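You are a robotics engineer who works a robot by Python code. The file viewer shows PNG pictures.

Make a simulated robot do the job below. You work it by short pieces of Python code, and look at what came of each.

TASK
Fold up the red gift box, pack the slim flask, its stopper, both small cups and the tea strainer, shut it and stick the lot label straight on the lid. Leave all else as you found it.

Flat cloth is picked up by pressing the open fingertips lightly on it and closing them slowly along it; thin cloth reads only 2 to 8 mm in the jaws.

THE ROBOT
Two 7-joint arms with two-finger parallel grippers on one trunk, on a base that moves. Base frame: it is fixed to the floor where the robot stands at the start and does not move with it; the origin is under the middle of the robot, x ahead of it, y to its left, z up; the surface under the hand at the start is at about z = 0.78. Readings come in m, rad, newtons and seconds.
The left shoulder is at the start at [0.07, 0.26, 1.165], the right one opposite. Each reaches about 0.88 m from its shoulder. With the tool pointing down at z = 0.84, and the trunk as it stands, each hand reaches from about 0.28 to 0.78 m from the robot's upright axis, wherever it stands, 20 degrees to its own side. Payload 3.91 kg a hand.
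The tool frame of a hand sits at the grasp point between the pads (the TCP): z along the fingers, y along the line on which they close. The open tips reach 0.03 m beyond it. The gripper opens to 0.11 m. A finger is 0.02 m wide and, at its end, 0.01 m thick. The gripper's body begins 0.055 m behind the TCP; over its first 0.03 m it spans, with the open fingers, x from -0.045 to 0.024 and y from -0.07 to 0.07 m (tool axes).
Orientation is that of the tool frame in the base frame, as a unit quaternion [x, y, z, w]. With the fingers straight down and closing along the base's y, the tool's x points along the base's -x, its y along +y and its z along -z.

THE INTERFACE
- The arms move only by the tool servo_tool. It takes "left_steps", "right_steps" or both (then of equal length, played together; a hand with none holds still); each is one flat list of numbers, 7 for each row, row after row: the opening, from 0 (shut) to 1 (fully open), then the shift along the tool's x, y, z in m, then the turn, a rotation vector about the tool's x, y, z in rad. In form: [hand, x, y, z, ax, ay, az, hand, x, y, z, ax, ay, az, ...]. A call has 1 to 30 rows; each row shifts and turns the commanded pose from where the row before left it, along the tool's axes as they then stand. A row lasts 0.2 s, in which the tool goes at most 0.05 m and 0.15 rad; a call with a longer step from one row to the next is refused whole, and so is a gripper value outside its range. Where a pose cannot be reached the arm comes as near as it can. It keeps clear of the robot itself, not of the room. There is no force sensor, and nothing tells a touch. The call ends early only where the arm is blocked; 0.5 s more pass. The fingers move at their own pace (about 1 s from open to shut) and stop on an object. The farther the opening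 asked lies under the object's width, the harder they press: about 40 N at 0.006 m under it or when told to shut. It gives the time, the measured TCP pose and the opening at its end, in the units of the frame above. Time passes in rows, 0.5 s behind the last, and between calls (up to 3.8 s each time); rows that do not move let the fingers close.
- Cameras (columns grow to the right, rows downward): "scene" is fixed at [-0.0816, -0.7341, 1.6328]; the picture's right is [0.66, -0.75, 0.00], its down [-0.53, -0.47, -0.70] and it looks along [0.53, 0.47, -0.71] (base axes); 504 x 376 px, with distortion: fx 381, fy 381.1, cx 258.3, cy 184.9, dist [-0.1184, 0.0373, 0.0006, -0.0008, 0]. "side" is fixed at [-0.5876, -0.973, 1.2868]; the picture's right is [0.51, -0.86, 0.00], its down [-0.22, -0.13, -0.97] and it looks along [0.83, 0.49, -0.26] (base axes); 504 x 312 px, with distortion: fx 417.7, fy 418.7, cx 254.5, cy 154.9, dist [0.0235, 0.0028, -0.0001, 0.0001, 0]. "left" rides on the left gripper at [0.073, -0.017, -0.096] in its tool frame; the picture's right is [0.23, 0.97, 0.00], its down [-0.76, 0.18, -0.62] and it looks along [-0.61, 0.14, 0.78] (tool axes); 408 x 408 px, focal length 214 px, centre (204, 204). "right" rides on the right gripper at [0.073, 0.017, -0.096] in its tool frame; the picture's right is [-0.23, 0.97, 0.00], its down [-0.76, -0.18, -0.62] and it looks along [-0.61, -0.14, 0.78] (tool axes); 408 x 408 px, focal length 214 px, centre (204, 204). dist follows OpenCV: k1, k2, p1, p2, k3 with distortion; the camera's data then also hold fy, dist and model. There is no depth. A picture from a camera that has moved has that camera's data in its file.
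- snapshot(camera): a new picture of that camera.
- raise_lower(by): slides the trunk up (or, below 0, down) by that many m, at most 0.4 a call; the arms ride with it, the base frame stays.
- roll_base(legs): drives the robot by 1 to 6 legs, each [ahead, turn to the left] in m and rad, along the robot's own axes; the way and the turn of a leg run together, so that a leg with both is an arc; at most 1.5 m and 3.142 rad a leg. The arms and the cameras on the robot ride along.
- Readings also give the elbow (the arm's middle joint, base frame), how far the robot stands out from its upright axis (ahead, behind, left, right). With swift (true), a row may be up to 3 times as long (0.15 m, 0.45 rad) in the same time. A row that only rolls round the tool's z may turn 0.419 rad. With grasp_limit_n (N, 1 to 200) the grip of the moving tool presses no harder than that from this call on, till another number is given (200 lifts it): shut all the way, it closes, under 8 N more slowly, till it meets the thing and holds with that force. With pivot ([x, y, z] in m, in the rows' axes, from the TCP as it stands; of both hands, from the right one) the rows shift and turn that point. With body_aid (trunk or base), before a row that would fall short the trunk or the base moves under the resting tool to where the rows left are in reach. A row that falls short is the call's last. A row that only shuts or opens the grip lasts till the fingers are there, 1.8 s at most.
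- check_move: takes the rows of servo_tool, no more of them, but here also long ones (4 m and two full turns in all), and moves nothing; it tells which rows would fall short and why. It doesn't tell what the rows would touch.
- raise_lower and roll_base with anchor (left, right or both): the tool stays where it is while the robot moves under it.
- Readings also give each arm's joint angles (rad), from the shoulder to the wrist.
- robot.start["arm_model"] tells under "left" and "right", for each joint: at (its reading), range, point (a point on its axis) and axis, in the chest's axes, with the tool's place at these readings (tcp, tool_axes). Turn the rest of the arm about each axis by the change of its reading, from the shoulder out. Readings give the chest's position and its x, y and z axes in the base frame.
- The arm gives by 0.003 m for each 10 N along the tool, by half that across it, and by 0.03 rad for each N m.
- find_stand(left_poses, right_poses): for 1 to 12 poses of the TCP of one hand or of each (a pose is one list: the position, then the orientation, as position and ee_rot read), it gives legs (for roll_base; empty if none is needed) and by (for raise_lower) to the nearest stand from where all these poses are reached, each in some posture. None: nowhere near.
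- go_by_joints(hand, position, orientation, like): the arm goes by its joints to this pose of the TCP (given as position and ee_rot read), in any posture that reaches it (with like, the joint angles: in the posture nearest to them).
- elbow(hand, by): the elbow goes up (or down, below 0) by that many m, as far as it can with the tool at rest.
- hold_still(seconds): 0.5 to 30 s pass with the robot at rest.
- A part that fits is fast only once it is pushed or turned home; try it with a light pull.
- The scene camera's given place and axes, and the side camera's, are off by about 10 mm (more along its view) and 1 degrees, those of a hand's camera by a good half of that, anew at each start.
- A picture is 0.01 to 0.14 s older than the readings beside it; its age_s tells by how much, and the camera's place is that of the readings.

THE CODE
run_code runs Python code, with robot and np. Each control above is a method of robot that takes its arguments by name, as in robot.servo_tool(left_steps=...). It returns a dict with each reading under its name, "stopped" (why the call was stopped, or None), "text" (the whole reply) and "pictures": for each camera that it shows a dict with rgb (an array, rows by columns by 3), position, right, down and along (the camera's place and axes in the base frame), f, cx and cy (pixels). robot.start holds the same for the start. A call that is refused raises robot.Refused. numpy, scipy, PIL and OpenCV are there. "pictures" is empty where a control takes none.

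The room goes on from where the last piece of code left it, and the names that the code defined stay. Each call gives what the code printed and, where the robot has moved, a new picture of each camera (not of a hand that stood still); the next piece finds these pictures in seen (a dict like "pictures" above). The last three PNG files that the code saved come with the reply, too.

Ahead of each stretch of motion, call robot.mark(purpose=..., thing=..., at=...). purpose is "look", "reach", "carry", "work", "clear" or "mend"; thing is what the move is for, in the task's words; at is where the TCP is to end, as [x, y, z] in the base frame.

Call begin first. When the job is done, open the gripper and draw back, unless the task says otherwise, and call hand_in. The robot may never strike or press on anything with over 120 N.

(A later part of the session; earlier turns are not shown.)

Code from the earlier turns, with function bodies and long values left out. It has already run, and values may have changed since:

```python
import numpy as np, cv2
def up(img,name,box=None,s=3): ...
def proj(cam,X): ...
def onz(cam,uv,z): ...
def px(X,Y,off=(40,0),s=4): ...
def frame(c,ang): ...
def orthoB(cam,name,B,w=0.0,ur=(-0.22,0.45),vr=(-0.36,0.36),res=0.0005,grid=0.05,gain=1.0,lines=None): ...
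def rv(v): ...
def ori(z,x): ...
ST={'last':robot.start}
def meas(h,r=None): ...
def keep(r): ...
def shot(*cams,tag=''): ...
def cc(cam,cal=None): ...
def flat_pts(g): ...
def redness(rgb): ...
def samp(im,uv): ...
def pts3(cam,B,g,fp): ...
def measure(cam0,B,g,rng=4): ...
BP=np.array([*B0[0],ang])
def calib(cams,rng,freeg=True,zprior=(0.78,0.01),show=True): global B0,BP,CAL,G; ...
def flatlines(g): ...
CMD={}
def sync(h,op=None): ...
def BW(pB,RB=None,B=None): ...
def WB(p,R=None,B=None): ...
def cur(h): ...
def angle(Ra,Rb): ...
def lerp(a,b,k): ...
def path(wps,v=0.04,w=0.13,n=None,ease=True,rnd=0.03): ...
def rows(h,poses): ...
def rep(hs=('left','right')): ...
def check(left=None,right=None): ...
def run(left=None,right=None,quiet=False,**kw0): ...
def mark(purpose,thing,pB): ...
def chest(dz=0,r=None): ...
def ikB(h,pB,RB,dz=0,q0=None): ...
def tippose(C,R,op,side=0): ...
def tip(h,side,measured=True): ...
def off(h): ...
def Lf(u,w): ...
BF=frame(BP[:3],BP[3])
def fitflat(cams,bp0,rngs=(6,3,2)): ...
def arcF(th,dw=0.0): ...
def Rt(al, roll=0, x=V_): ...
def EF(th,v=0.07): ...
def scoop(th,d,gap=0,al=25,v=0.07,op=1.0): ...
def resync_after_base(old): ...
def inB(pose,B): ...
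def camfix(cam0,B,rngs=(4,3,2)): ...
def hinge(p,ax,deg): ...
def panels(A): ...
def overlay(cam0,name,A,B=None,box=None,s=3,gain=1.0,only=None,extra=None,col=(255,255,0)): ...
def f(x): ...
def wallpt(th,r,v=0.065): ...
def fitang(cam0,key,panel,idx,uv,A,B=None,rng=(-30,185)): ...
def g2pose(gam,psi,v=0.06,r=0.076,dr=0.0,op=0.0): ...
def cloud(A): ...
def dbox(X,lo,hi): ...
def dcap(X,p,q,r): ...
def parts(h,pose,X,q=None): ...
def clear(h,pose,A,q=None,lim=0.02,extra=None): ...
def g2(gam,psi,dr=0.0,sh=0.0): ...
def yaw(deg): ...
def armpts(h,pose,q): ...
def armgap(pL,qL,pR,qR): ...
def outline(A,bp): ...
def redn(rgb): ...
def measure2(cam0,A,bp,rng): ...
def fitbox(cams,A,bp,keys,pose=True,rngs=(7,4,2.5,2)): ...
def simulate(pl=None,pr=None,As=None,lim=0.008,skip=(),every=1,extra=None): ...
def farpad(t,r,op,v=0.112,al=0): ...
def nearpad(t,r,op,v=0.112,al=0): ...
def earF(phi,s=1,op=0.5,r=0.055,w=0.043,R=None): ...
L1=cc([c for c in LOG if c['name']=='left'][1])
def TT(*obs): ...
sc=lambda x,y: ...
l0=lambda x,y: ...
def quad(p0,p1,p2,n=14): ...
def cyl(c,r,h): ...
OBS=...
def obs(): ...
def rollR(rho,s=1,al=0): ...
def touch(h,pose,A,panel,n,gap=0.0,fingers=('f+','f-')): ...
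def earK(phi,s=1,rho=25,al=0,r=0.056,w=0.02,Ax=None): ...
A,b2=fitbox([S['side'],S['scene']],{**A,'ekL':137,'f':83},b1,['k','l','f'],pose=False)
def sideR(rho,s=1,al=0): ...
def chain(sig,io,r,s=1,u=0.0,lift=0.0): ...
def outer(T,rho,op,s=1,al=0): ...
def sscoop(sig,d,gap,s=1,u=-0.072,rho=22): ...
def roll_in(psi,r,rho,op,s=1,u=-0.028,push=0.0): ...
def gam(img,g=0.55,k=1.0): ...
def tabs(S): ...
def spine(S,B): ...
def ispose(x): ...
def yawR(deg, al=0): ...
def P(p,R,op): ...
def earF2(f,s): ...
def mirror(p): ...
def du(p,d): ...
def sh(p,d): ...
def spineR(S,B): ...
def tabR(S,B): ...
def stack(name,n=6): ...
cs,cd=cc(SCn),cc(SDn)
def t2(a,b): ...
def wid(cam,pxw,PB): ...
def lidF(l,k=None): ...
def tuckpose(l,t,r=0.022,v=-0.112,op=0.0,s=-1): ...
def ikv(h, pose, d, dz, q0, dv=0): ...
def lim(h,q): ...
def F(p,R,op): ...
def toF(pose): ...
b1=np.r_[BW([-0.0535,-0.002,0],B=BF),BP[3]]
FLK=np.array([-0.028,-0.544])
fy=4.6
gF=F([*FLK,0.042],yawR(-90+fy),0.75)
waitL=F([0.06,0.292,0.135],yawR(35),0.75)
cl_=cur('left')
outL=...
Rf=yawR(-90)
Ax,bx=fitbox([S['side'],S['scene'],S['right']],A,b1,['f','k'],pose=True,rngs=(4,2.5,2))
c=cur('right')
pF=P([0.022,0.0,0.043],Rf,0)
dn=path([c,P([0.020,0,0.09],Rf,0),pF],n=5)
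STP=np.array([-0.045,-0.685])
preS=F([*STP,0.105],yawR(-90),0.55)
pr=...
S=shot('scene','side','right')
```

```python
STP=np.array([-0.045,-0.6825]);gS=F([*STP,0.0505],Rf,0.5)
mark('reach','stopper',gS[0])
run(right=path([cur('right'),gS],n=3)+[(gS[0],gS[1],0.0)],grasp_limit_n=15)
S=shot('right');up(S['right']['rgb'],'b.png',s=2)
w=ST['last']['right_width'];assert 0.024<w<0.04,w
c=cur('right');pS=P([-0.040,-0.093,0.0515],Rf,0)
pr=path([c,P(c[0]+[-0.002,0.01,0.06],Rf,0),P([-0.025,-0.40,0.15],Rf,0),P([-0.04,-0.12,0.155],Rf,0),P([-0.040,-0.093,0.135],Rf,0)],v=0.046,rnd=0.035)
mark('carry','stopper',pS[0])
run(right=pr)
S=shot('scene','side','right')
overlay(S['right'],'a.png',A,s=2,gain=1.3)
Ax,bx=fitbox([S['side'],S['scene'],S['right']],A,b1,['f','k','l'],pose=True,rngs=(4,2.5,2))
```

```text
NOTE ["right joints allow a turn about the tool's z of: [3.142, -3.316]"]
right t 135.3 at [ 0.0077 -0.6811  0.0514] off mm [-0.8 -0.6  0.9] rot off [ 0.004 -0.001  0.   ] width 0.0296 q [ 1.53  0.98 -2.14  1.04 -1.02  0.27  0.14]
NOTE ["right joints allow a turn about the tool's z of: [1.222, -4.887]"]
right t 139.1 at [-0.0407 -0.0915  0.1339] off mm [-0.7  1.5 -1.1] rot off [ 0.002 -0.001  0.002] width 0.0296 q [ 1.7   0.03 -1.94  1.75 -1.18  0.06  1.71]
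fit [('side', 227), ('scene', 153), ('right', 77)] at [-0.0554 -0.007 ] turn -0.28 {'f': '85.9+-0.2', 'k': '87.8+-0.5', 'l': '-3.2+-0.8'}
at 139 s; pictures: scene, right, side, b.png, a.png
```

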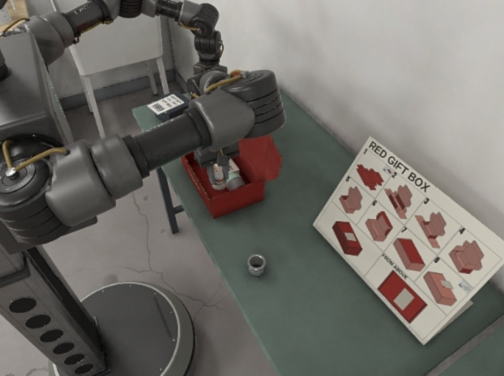

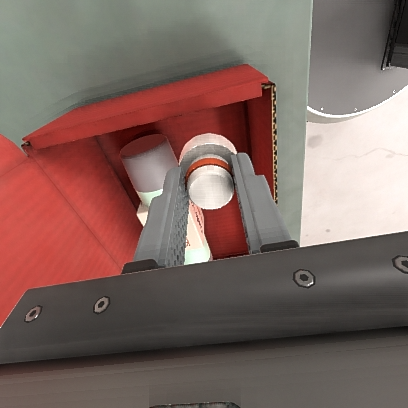

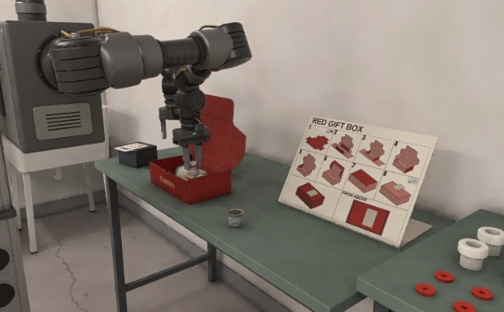

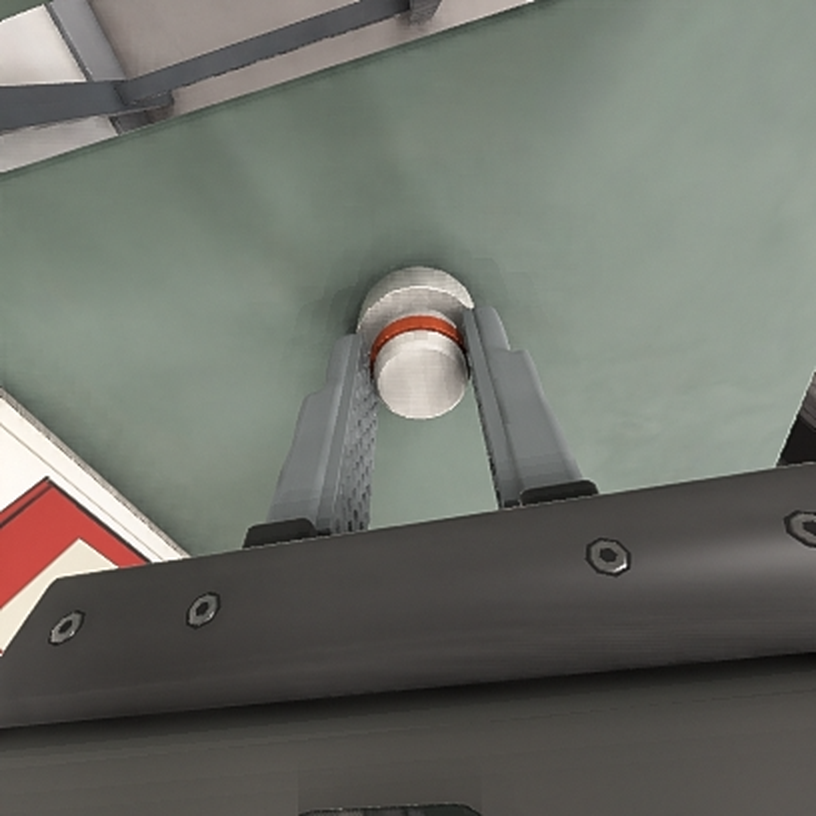

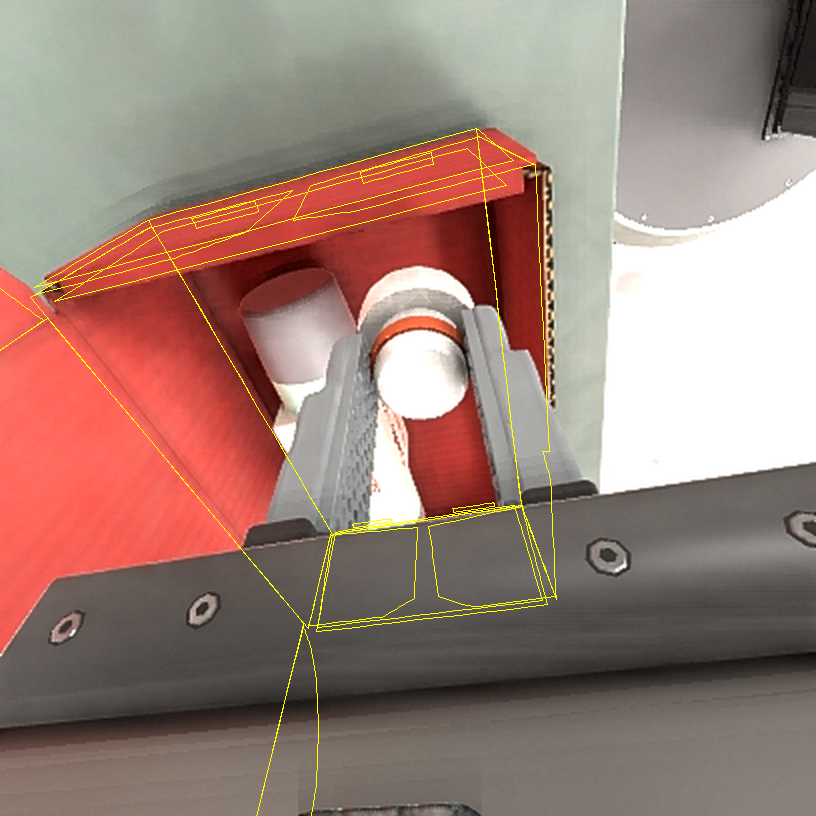

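```python
b1=np.r_[BW([-0.058,-0.002,0],B=BF),BP[3]];B0=frame(b1[:3],b1[3]);A.update(f=86,k=88,l=-3)
c=cur('right');pS=P([-0.040,-0.093,0.0515],Rf,0)
mark('carry','stopper',pS[0])
run(right=path([c,P([-0.040,-0.093,0.10],Rf,0),pS],n=4)+[P(pS[0],Rf,0.37)])
S=shot('right');overlay(S['right'],'b.png',A,s=2,gain=1.3)
print(ST['last']['text'])
```

```text
NOTE ["right joints allow a turn about the tool's z of: [1.396, -4.887]"]
right t 140.4 at [-0.0413 -0.0945  0.053 ] off mm [-1.3 -1.5  1.5] rot off [-0.003  0.002 -0.001] width 0.0408 q [ 1.56  0.   -2.05  1.66 -1.1  -0.05  1.65]
time_s: 140.4
left_position: [0.6831, 0.1666, 0.9148]
left_ee_rot: [0.99, 0.138, 0.0, 0.002]
left_width: 0.0832
left_joint angles: [1.724, 0.586, -2.11, 1.278, -1.168, 0.253, -0.246]
left_elbow: [0.5173, 0.3143, 1.2585]
right_position: [0.4076, -0.148, 0.833]
right_ee_rot: [-0.579, 0.816, 0.0, -0.002]
right_width: 0.0408
right_joint angles: [1.56, 0.0, -2.046, 1.662, -1.101, -0.051, 1.646]
right_elbow: [0.3348, -0.3431, 1.2051]
right joints allow a turn about the tool's z of: [1.396, -4.887]
trunk travel left (down, up): [-0.74, 0.2]
robot x, y, heading: [-0.0118, 0.0271, -0.336]
stands out: [0.681, 0.284, 0.53, 0.327]
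chest position: [-0.0104, 0.0277, 1.2245]
chest axes: [[0.9424, -0.3344, -0.0001], [0.3344, 0.9424, -0.0002], [0.0002, 0.0001, 1.0]]
at 140 s; pictures: scene, right, side, b.png
```

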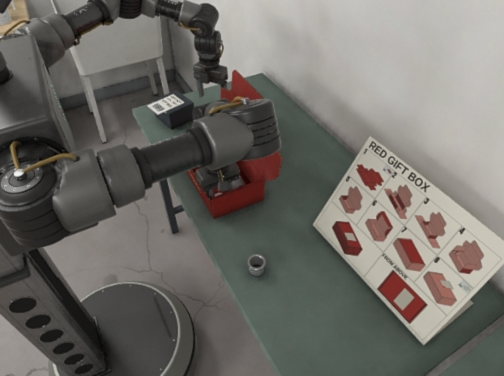

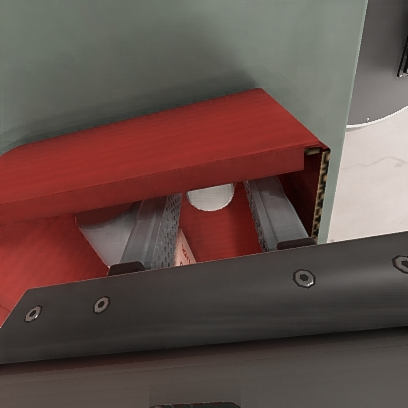

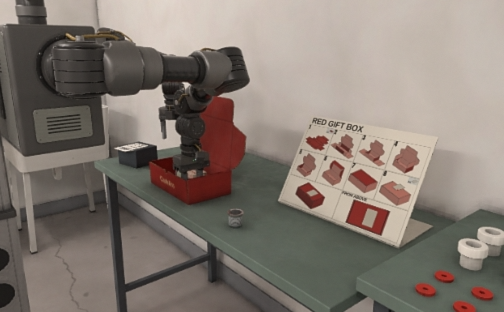

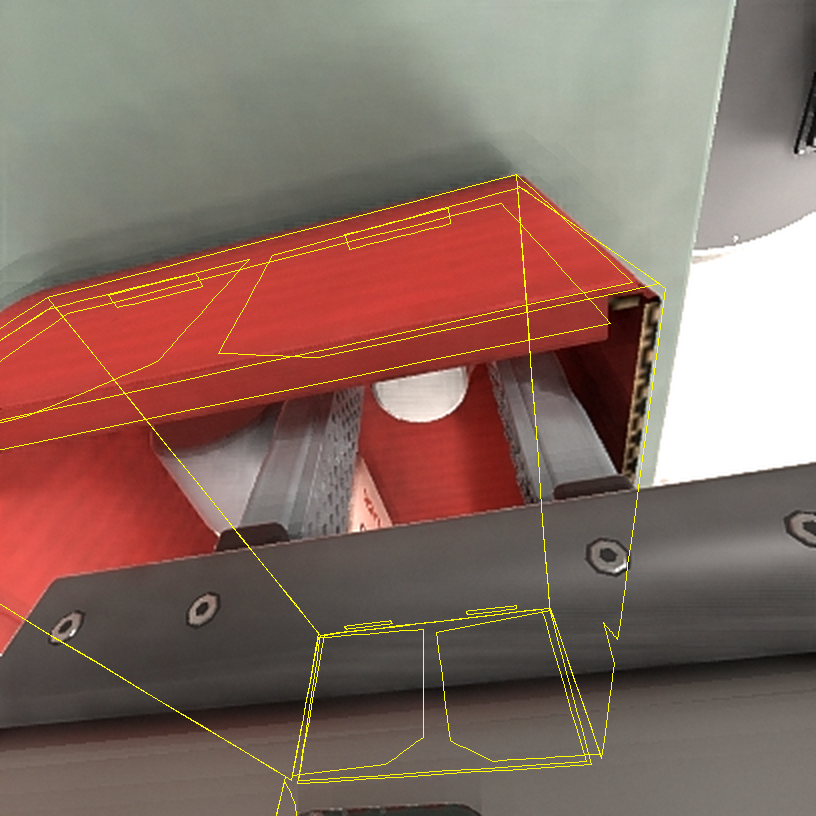

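```python
c=cur('right');waitR=F([-0.113-0.143,-0.345,0.125],yawR(-50),0.65)
pr=path([c,P([-0.042,-0.095,0.135],Rf,0.37),waitR],v=0.046,rnd=0.03)
simulate(None,pr,A,lim=0.008,extra=obs(),every=3);check(None,pr)
mark('clear','stopper',waitR[0])
run(right=pr)
def basepose(): x,y,h=ST['last']['robot x, y, heading'];return np.array([x,y,0.]),rv([0,0,h])
def roll(legs):
    p0,R0_=basepose();r=keep(robot.roll_base(legs=legs));p1,R1=basepose()
    for h in CMD: CMD[h]=[p1+R1@R0_.T@(CMD[h][0]-p0),R1@R0_.T@CMD[h][1],CMD[h][2]]
    print('stopped:',r['stopped'],ST['last']['robot x, y, heading'],WB(p1+[0,0,0.78],B=BF));rep();return r
print([k for k in ST['last'] if 'robot' in k])
mark('reach','small cup',F([0.205,0.292,0.135],yawR(35),0)[0])
roll([[0.143,0.0]])
S=shot('scene','side','left','right')
orthoB(cc(S['left']),'a.png',BF,w=0.047,ur=(0.13,0.29),vr=(0.23,0.47),res=0.0002,grid=0.01)
orthoB(cc(S['right']),'c.png',BF,w=0.043,ur=(-0.18,-0.05),vr=(-0.41,-0.28),res=0.00015,grid=0.01)
```

```text
0 gap 0.293  r [-0.041 -0.094  0.072] []
3 gap 0.353  r [-0.075 -0.148  0.133] []
6 gap 0.468  r [-0.142 -0.254  0.129] []
9 gap 0.561  r [-0.198 -0.343  0.125] IKERR 0.021 []
CHECK: right hand would fall short: row 9, 10 (row 9: joint 3, 4 at its end (1 is at the shoulder); short by 0.027 m and 0.07 rad; the last pose is in reach with the trunk moved by 0.05 m; with body_aid the robot looks for a place from which the rows are in reach)
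NOTE ['right hand out of reach, approached as far as the arm can: row 9 (row 9: joint 3, 4 at its end (1 is at the shoulder); short by 0.031 m and 0.07 rad)', "right joints allow a turn about the tool's z of: [1.745, -4.189]"]
right t 143.5 at [-0.1731 -0.3013  0.1254] off mm [24.9 41.7  0.4] rot off [ 0.001  0.004 -0.126] width 0.0696 q [ 1.98  0.34 -2.55  2.51 -0.72 -0.34  1.24]
['robot x, y, heading']
stopped: None [0.1217, -0.0147, -0.344] [-4.13107090e-01 -6.47729535e-02  1.63348075e-05]
left t 145.0 at [0.2563 0.2915 0.1352] off mm [-4.3 -2.1  0.2] rot off [-0.002 -0.001  0.005] width 0.0832 q [ 1.72  0.59 -2.11  1.28 -1.17  0.25 -0.25]
right t 145.0 at [-0.034  -0.3021  0.1266] off mm [26.4 38.8  1.6] rot off [ 0.001  0.002 -0.118] width 0.0696 q [ 1.98  0.34 -2.54  2.51 -0.72 -0.34  1.24]
at 145 s; pictures: scene, right, left, side, a.png, c.png
```

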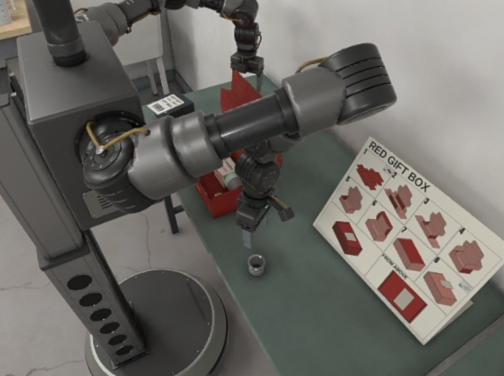

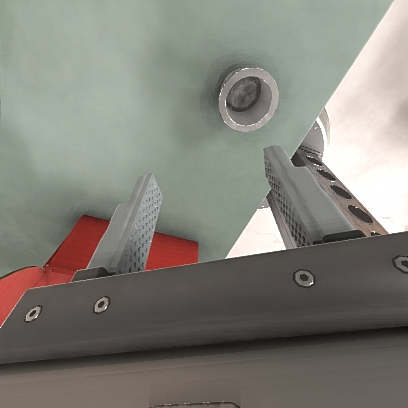

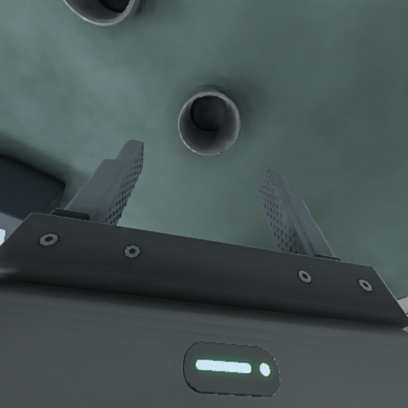

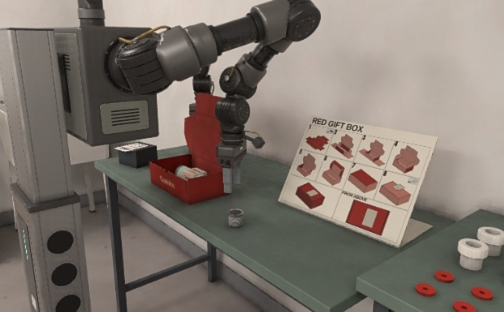

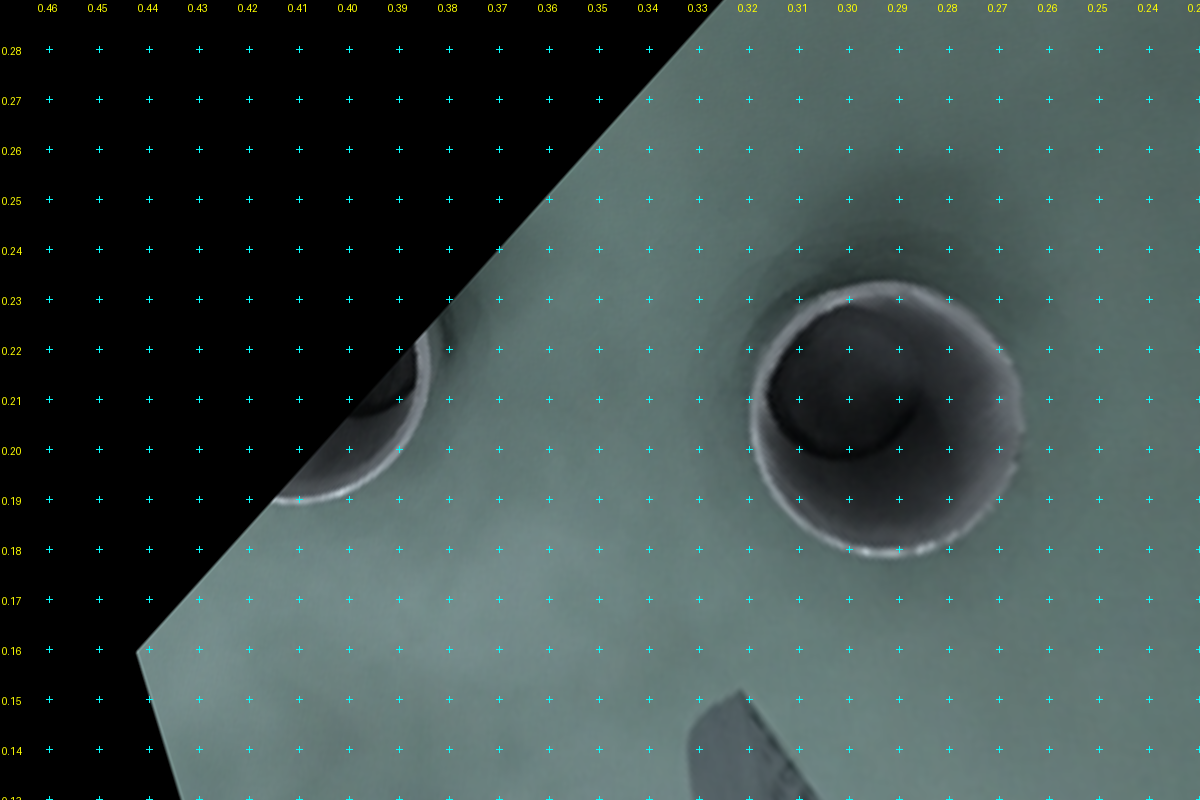

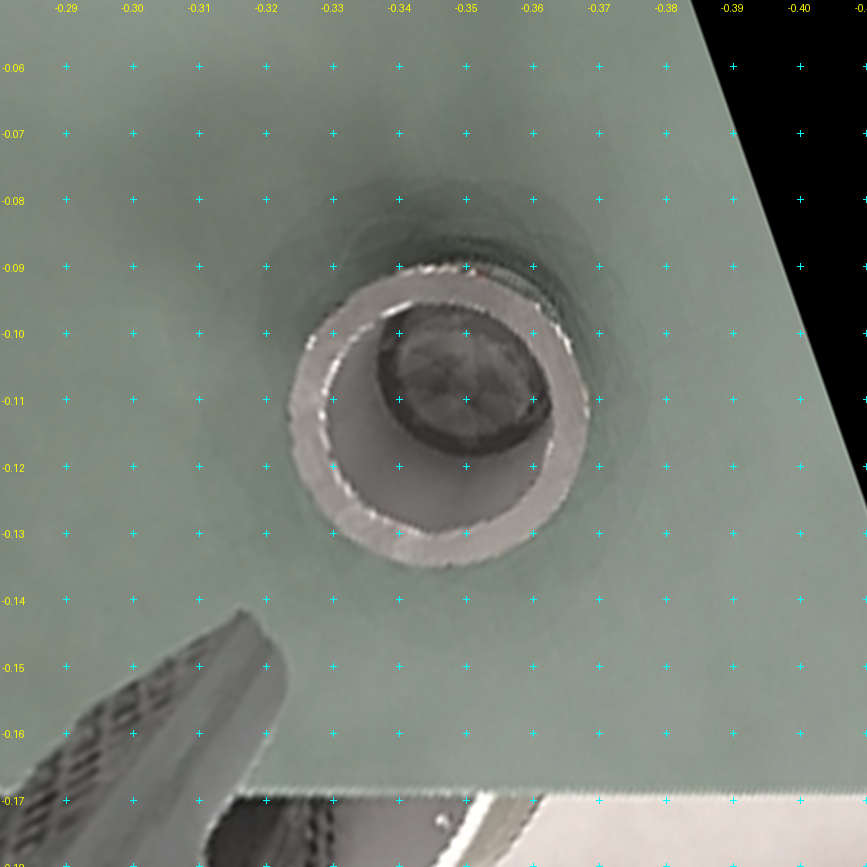

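```python
sync('right');sync('left');CMD['left'][0]=CMD['left'][0]+B0[1]@np.array([0.001,0.001,0.0005])
cl=cc(S['left'])
c1=BW([0.2063,0.2925,0.047],B=BF);uv=proj(cl,c1)[0]
q=TT((cl,uv),(L1,np.array([514,490])/3+.17))
q2=TT((cl,proj(cl,BW([0.2165,0.411,0.047],B=BF))[0]),(L1,np.array([696,543])/3+.17))
print('cam',WB(cl['position'],B=BF),'L1 cam',WB(L1['position'],B=BF))
print('rim dia from L1',wid(L1,91/3,q),wid(L1,86/3,q2))
up(gam(S['left']['rgb'],0.7),'a.png',box=(150,70,270,180),s=8)
cr=cc(S['right'])
print('strainer');TT((cr,proj(cr,BW([-0.1125,-0.346,0.043],B=BF))[0]),(cd,px(164,136,(215,195),8)));TT((cr,proj(cr,BW([-0.1125,-0.346,0.043],B=BF))[0]),(cs,px(174,135,(235,245),8)))
```

```text
[0.2045 0.2922 0.0404] [[np.float64(-1.4), np.float64(-1.0)], [np.float64(-0.8), np.float64(0.1)]]
[0.2154 0.4142 0.0399] [[np.float64(-1.0), np.float64(-1.2)], [np.float64(-0.3), np.float64(-0.1)]]
cam [0.24704434 0.34391062 0.23519286] L1 cam [0.00370684 0.31216033 0.39509226]
rim dia from L1 0.05618980118802776 0.056255612441653134
strainer
[-0.1134 -0.3454  0.0396] [[np.float64(0.0), np.float64(0.1)], [np.float64(0.0), np.float64(0.0)]]
[-0.1125 -0.3458  0.0441] [[np.float64(0.1), np.float64(0.7)], [np.float64(0.2), np.float64(0.1)]]
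at 145 s; pictures: a.png
```

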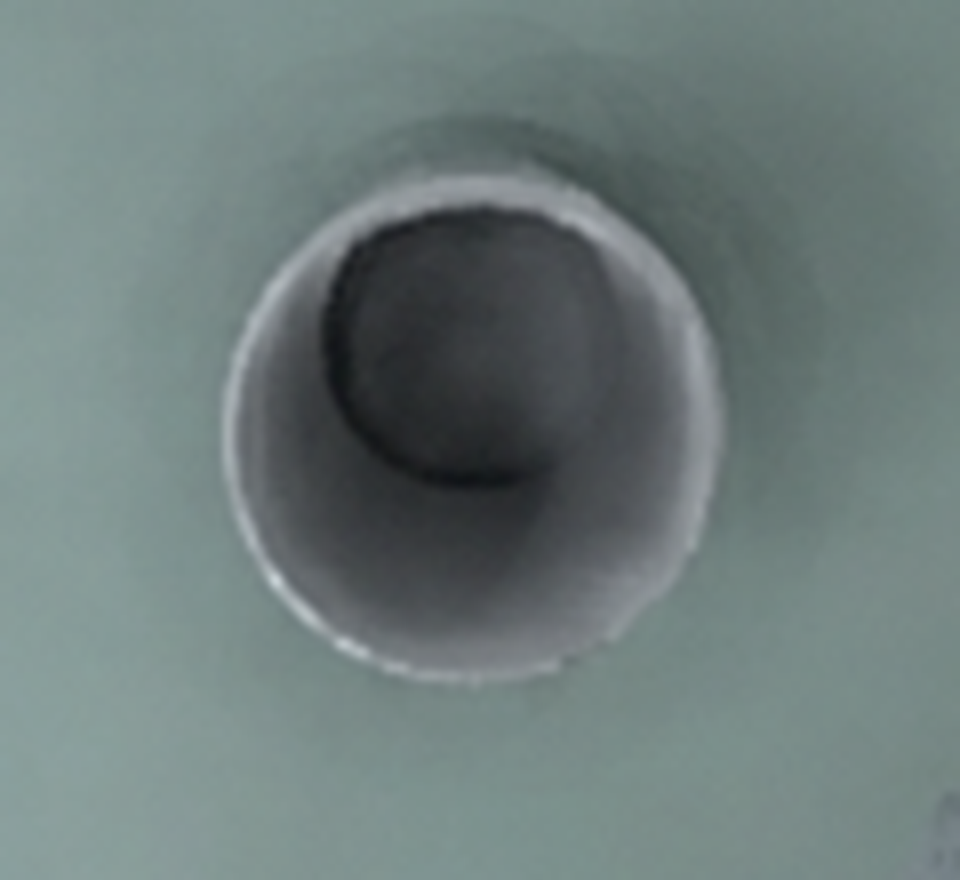

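```python
Rc_=yawR(38);Rs=yawR(-50)
CUP1=np.array([0.2056,0.2917]);CUP2=np.array([0.2155,0.412]);STR=np.array([-0.1125,-0.3457])
g1=F([*CUP1,0.056],Rc_,0.7);g2=F([*CUP2,0.056],Rc_,0.7);gT=F([*STR,0.054],Rs,0.6)
def carryL(g,v): return [g,P(g[0]+[-0.01,0,0.06],Rc_,0),P([0.10,0.30,0.145],Rc_,0),P([-0.005,0.26,0.15],Rc_,0),P([-0.025,0.14,0.155],Rc_,0),P([-0.042,v,0.15],Rc_,0)]
for dz in(0,0.04,0.08):
    print('dz',dz)
    for h,ps in(('left',[g1,g2,sh(g2,[0,0,0.07])]+carryL(g1,0.08)[2:]+[P([-0.042,0.017,0.15],Rc_,0),P([-0.042,0.017,0.058],Rc_,0)]),('right',[sh(gT,[0,0,0.06]),gT,P([-0.04,-0.25,0.15],Rs,0),P([-0.0425,-0.042,0.15],Rs,0)])):
        q=ST['last'][h+'_joint angles'];o=[]
        for p in ps:
            q,e,er=ikB(h,p[0],p[1],dz,q);o.append('%.0f/%.2f'%(e*1000,q[3]))
        print('  ',h,o)
print(ST['last']['chest position'])
for k in('cup1','cup2'):
    c_=CUP1 if k=='cup1' else CUP2;OBS[k]=np.array([[c_[0]+r*np.cos(t),c_[1]+r*np.sin(t),z] for r,z in((.028,.044),(.024,.022)) for t in np.linspace(0,6.28,19)])
OBS.pop('stopper',None)
pl=path(carryL(g1,0.08),v=0.046,rnd=0.035)
simulate([(p[0],p[1],0.5) for p in pl],None,A,lim=0.012,extra=obs())
```

```text
dz 0
   left ['0/1.11', '0/0.79', '0/0.92', '0/2.02', '0/2.45', '4/2.49', '0/2.49', '0/2.39', '0/2.25']
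   right ['13/2.49', '0/2.43', '6/2.49', '0/2.13']
dz 0.04
   left ['0/1.02', '0/0.69', '0/0.87', '0/1.97', '0/2.38', '0/2.47', '0/2.45', '0/2.34', '0/2.15']
   right ['0/2.47', '0/2.33', '0/2.47', '0/2.07']
dz 0.08
   left ['0/0.90', '0/0.54', '0/0.81', '0/1.91', '0/2.31', '0/2.39', '0/2.37', '0/2.27', '0/2.05']
   right ['0/2.38', '0/2.22', '0/2.39', '0/2.01']
[0.1199, -0.0174, 1.2244]
0 gap 0.522  l [0.26  0.294 0.077] [(3, 'f+', 'cup1'), (4, 'f-', 'cup1')]
1 gap 0.517  l [0.244 0.294 0.111] []
2 gap 0.510  l [0.208 0.296 0.125] []
3 gap 0.504  l [0.166 0.297 0.133] []
4 gap 0.495  l [0.124 0.299 0.14 ] []
5 gap 0.480  l [0.083 0.293 0.146] []
6 gap 0.459  l [0.043 0.278 0.148] []
7 gap 0.437  l [0.007 0.26  0.15 ] []
8 gap 0.403  l [-0.011  0.226  0.151] []
9 gap 0.361  l [-0.018  0.184  0.153] IKERR 0.003 []
10 gap 0.319  l [-0.026  0.142  0.154] IKERR 0.004 []
11 gap 0.278  l [-0.036  0.101  0.152] IKERR 0.002 []
12 gap 0.258  l [-0.042  0.08   0.15 ] []
at 145 s; pictures: none, as the robot has not moved
```

```python
mark('reach','small cup',g1[0])
r=keep(robot.raise_lower(by=0.055,anchor='both'));print(r['stopped'],r['chest position']);rep()
pl=path([cur('left'),P(g1[0]+[0,0,0.045],Rc_,0.72),g1],n=4)
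run(left=pl)
S=shot('left');up(gam(S['left']['rgb'],0.8),'a.png',s=2)
```

```text
None [0.1235, -0.019, 1.2796]
left t 146.6 at [0.2591 0.2919 0.1342] off mm [ 1.7 -0.6 -1.5] rot off [-0.001  0.002 -0.   ] width 0.0832 q [ 1.62  0.56 -2.12  1.21 -1.08  0.22 -0.26]
right t 146.6 at [-0.032  -0.3024  0.1258] off mm [ 2.  -0.3 -0.8] rot off [0.001 0.002 0.   ] width 0.0696 q [ 1.8   0.34 -2.56  2.41 -0.72 -0.44  1.17]
NOTE ["left joints allow a turn about the tool's z of: [2.967, -3.84]"]
left t 148.2 at [0.2623 0.2932 0.0543] off mm [-1.3 -0.5 -1.7] rot off [ 0.002  0.005 -0.   ] width 0.0768 q [ 1.44  0.48 -2.13  0.99 -0.98  0.22 -0.29]
at 148 s; pictures: scene, left, side, a.png
```

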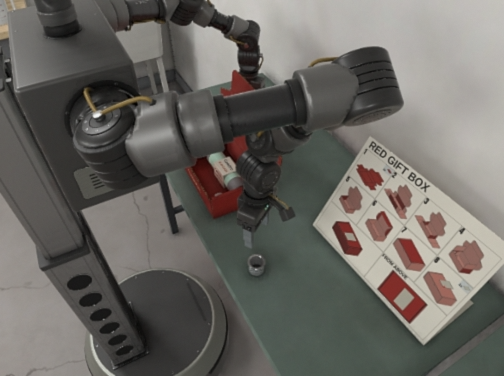

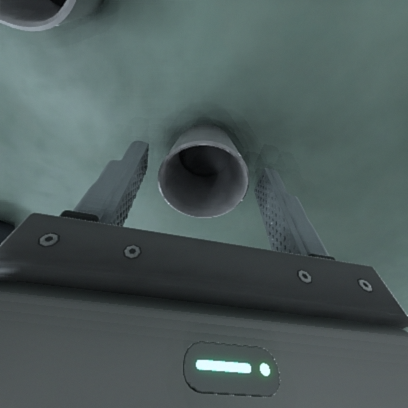

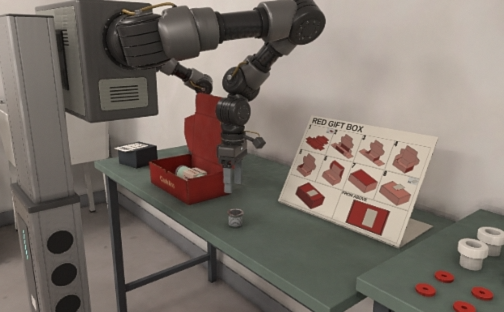

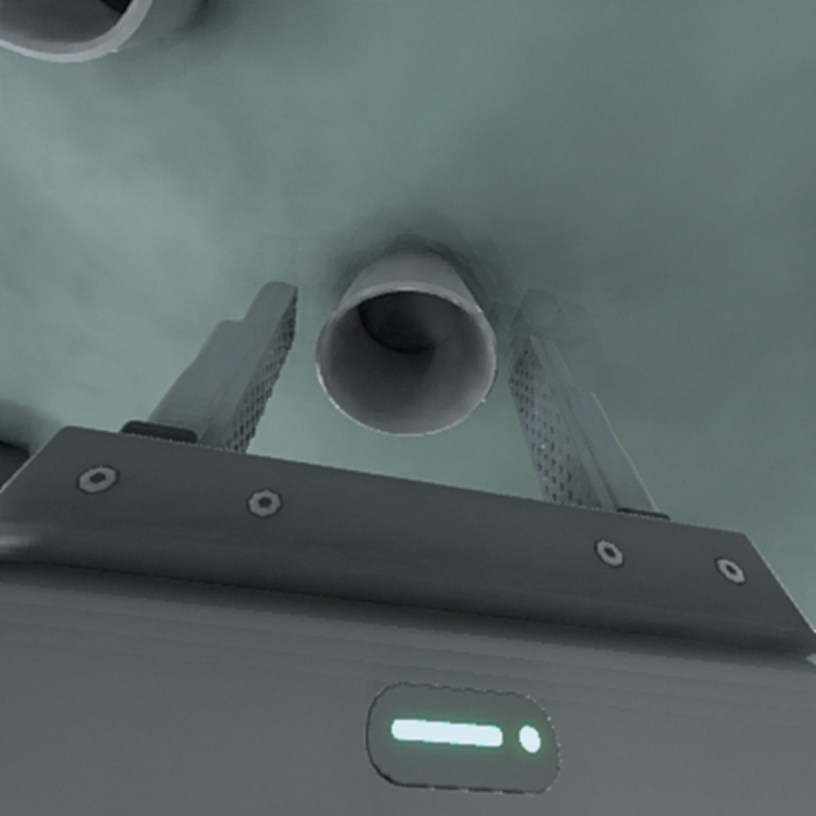

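```python
def rimtool(S,h,pts,w):   # circle through rim pixels, on the plane w, in the box frame
    c=cc(S[h]);X=np.array([WB(onz(c,p,0.78+w))[:2] for p in pts]);M=np.c_[2*X,np.ones(len(X))];s=np.linalg.lstsq(M,(X**2).sum(1),rcond=None)[0]
    return s[:2],np.sqrt(s[2]+s[:2]@s[:2])
ctr,r_=rimtool(S,'left',np.array([(316,356),(405,436),(497,362),(408,285),(345,413),(470,413)])/2,0.044);print(ctr,r_,ctr-WB(*meas('left'))[0][:2])
c=cur('left');run(left=[(c[0],c[1],0.0)],grasp_limit_n=12)
w=ST['last']['left_width'];assert 0.048<w<0.06,w
pl=path(carryL(cur('left'),0.08),v=0.046,rnd=0.035)
r=check(pl);assert 'every row' in r['text']
mark('carry','small cup',[-0.042,0.08,0.0575])
run(left=pl)
S=shot('scene','side','left')
overlay(S['left'],'a.png',A,s=2,gain=1.5)
```

```text
[0.26380307 0.2957973 ] 0.026940194165408382 [0.00146985 0.00264422]
NOTE ["left joints allow a turn about the tool's z of: [2.967, -3.84]"]
left t 150.3 at [0.2632 0.2939 0.0526] off mm [-0.4  0.2 -3.4] rot off [ 0.001  0.007 -0.   ] width 0.0539 q [ 1.44  0.48 -2.13  0.99 -0.98  0.23 -0.29]
CHECK: every row is in reach
NOTE ["left joints allow a turn about the tool's z of: [4.189, -1.745]"]
left t 153.3 at [-0.0416  0.0776  0.149 ] off mm [ 0.4 -2.4 -1. ] rot off [ 0.002  0.005 -0.   ] width 0.0539 q [ 1.57  0.23 -2.05  2.4  -1.24 -0.35  1.21]
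at 153 s; pictures: scene, left, side, a.png
```

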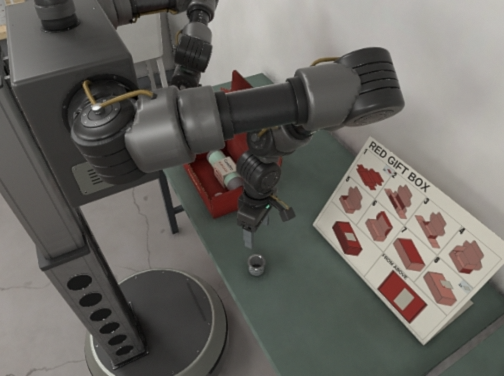

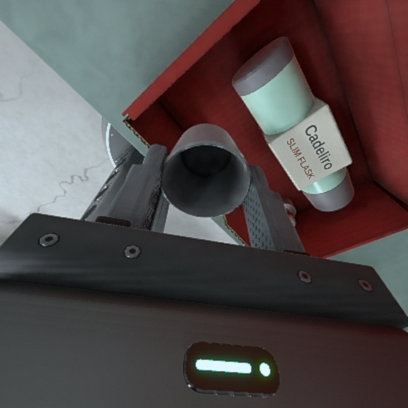

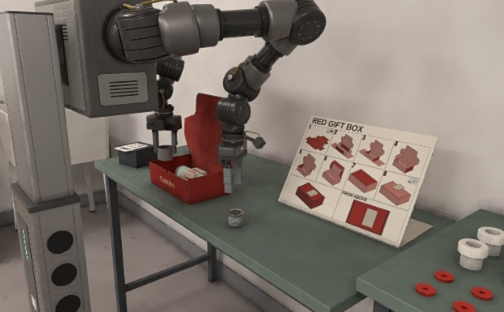

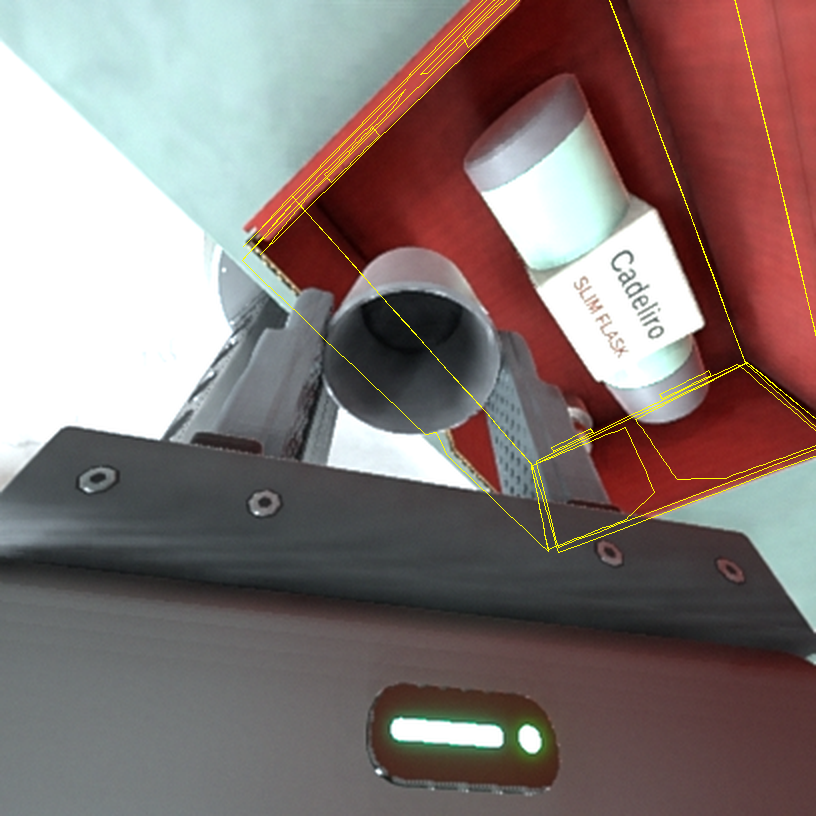

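```python
def bp(S,h,pts,w,s=2):
    c=cc(S[h]);return np.round([WB(onz(c,np.array(p)/s,0.78+w))[:2] for p in pts],4).tolist()
print('front top',bp(S,'left',[(258,250),(297,290),(470,472)],0.081))
print('left outer top',bp(S,'left',[(247,228),(472,0)],0.084),'inner',bp(S,'left',[(268,236),(520,0)],0.084))
print('sleeve top',bp(S,'left',[(540,287),(657,208),(705,325),(600,378)],0.057))
print('back floor',bp(S,'left',[(622,10),(748,362)],0.002),'crease',bp(S,'left',[(775,10),(812,175)],0.081))
print('tcp',WB(*meas('left'))[0])
ctr,r_=rimtool(S,'left',np.array([(324,358),(410,434),(502,362),(412,284),(350,413),(475,412)])/2,WB(*meas('left'))[0][2]-0.011);print(ctr,r_)
```

```text
front top [[-0.0788, 0.1286], [-0.0793, 0.1079], [-0.0846, -0.0293]]
left outer top [[-0.074, 0.1365], [0.0258, 0.1355]] inner [[-0.0701, 0.1297], [0.0362, 0.127]]
sleeve top [[-0.0005, 0.0333], [0.0541, 0.034], [0.0538, -0.0355], [0.0001, -0.0337]]
back floor [[0.0837, 0.0931], [0.0823, -0.1313]] crease [[0.0926, 0.0789], [0.0936, 0.0237]]
tcp [-0.0416319   0.07755751  0.14901633]
[-0.04223954  0.07682587] 0.027695065796950403
at 153 s; pictures: none, as the robot has not moved
```

```python
c=cur('left');p1=P([-0.037,0.0825,0.0555],Rc_,0)
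mark('carry','small cup',p1[0])
run(left=path([c,P([-0.037,0.0825,0.125],Rc_,0),p1],n=5,rnd=0.01)+[P(p1[0],Rc_,0.545)])
S=shot('left');up(gam(S['left']['rgb'],0.7),'b.png',s=2)
pre2=sh(g2,[0,0,0.065])
pl=path([cur('left'),P([-0.037,0.0825,0.135],Rc_,0.545),P([-0.008,0.26,0.145],Rc_,0.7),P([0.12,0.34,0.145],Rc_,0.72),pre2],v=0.046,rnd=0.03)
OBS.pop('cup1',None)
simulate(pl,None,A,lim=0.006,extra=obs(),every=2);r=check(pl);assert 'every row' in r['text']
mark('reach','second small cup',g2[0])
run(left=pl)
S=shot('scene','side','left')
orthoB(cc(S['left']),'a.png',BF,w=0.044,ur=(0.16,0.27),vr=(0.355,0.465),res=0.00015,grid=0.01)
```

```text
NOTE ["left joints allow a turn about the tool's z of: [4.014, -2.094]"]
left t 154.9 at [-0.0374  0.0798  0.0541] off mm [-0.4 -2.7 -1.4] rot off [ 0.003  0.004 -0.   ] width 0.0602 q [ 1.35  0.27 -2.13  2.18 -1.16 -0.51  0.95]
0 gap 0.260  l [-0.037  0.083  0.078] [(2, 'f-', 'iL'), (5, 'f-', 'efL')]
2 gap 0.290  l [-0.032  0.115  0.137] []
4 gap 0.380  l [-0.017  0.203  0.142] []
6 gap 0.455  l [0.019 0.277 0.145] []
8 gap 0.513  l [0.095 0.324 0.145] []
10 gap 0.570  l [0.174 0.366 0.137] []
12 gap 0.594  l [0.254 0.404 0.124] []
13 gap 0.574  l [0.274 0.414 0.121] []
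CHECK: every row is in reach
NOTE ["left joints allow a turn about the tool's z of: [2.618, -4.189]"]
left t 158.8 at [0.2736 0.4122 0.1171] off mm [ 0.1 -1.8 -3.9] rot off [-0.004  0.003  0.002] width 0.082 q [ 1.56  0.59 -2.22  0.82 -1.06  0.42 -0.56]
at 159 s; pictures: scene, left, side, b.png, a.png
```

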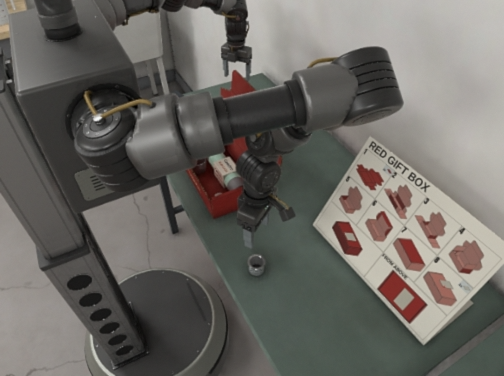

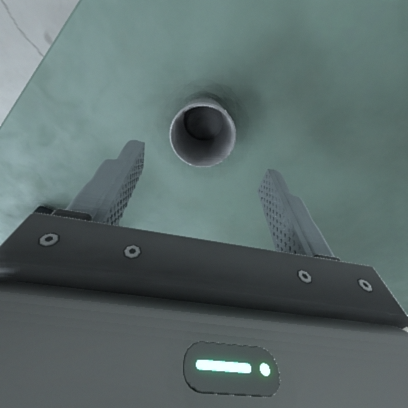

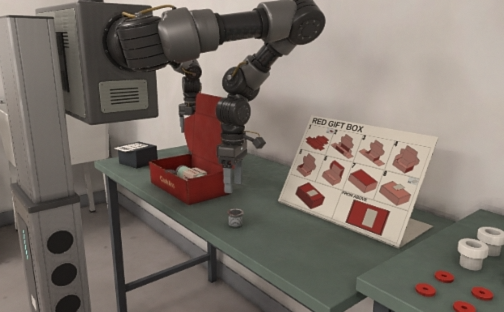

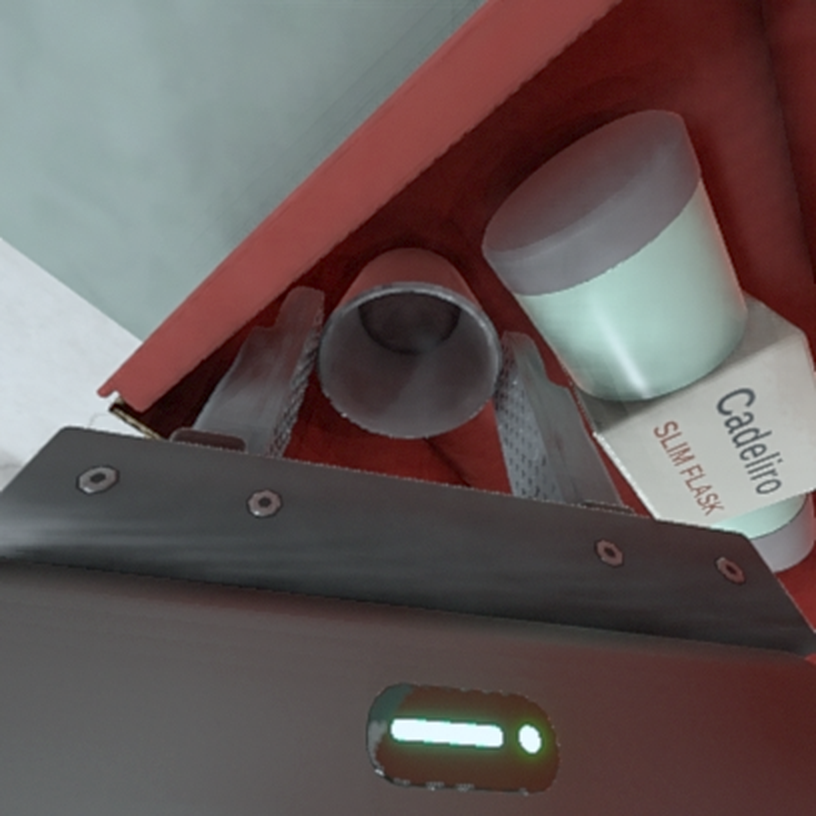

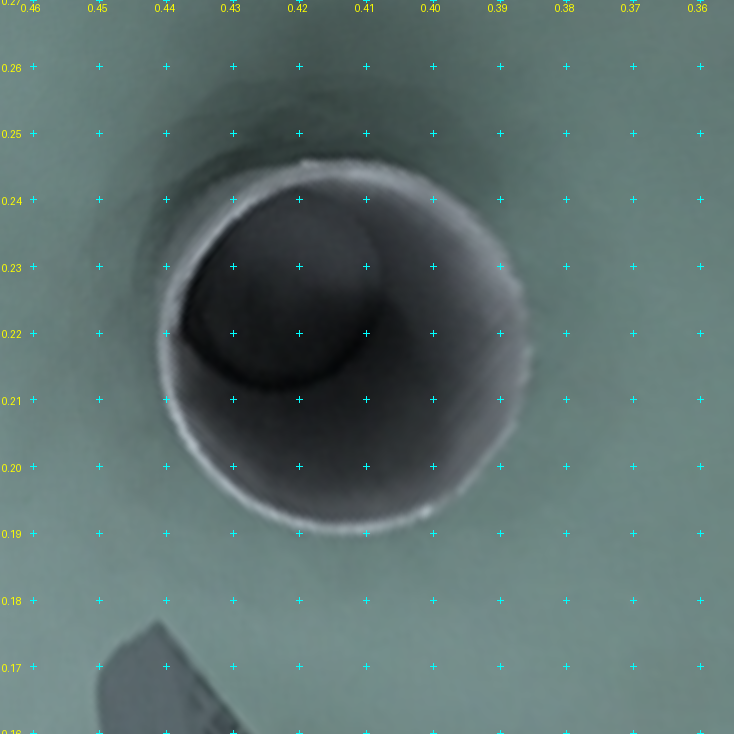

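```python
g2=F([0.218,0.4148,0.0565],Rc_,0.7)
pl=path([cur('left'),g2],n=3);r=check(pl);assert 'every row' in r['text']
mark('reach','second small cup',g2[0])
run(left=pl+[(g2[0],g2[1],0.0)],grasp_limit_n=12)
w=ST['last']['left_width'];assert 0.048<w<0.06,w
c=cur('left')
pl=path([c,P(c[0]+[-0.012,-0.003,0.06],Rc_,0),P([0.12,0.32,0.15],Rc_,0),P([-0.003,0.26,0.15],Rc_,0),P([-0.025,0.12,0.155],Rc_,0),P([-0.037,0.0195,0.145],Rc_,0)],v=0.046,rnd=0.035)
cr_=cur('right');preT=sh(gT,[0,0,0.04])
pr=[cr_]*(len(pl)-5)+path([cr_,preT],n=5)
OBS.pop('cup2',None)
simulate([(p[0],p[1],0.5) for p in pl],pr,A,lim=0.008,extra=obs(),every=3);r=check(pl,pr);assert 'every row' in r['text']
mark('carry','second small cup',[-0.037,0.0195,0.0555])
run(left=pl,right=pr)
S=shot('scene','side','left','right')
overlay(S['left'],'a.png',A,s=2,gain=1.5)
orthoB(cc(S['right']),'c.png',BF,w=0.043,ur=(-0.18,-0.05),vr=(-0.41,-0.28),res=0.00015,grid=0.01)
```

```text
CHECK: every row is in reach
NOTE ["left joints allow a turn about the tool's z of: [2.618, -3.84]"]
left t 161.7 at [0.2761 0.4158 0.0544] off mm [ 0.1 -1.  -2.1] rot off [-0.003  0.005 -0.   ] width 0.0546 q [ 1.39  0.49 -2.27  0.57 -0.95  0.53 -0.59]
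0 gap 0.560  l [0.272 0.416 0.078] [] r [-0.034 -0.302  0.127] []
3 gap 0.570  l [0.188 0.364 0.134] [] r [-0.034 -0.302  0.127] []
6 gap 0.484  l [0.075 0.298 0.15 ] [] r [-0.034 -0.302  0.127] []
9 gap 0.393  l [-0.01   0.215  0.152] [] r [-0.034 -0.302  0.127] []
12 gap 0.287  l [-0.029  0.085  0.151] [] r [-0.047 -0.328  0.106] []
14 gap 0.237  l [-0.037  0.02   0.145] [] r [-0.054 -0.344  0.094] []
CHECK: every row is in reach
NOTE ["left joints allow a turn about the tool's z of: [4.189, -1.571]", "right joints allow a turn about the tool's z of: [2.094, -3.84]"]
left t 165.8 at [-0.0369  0.019   0.1421] off mm [ 0.1 -0.5 -2.9] rot off [-0.003  0.005 -0.   ] width 0.0546 q [ 1.6   0.07 -2.02  2.31 -1.21 -0.27  1.27]
right t 165.8 at [-0.0535 -0.3453  0.0922] off mm [ 1.  -1.6 -1.8] rot off [ 0.002  0.001 -0.   ] width 0.0684 q [ 1.58  0.63 -2.38  2.4  -0.96 -0.55  0.89]
at 166 s; pictures: scene, right, left, side, a.png, c.png
```

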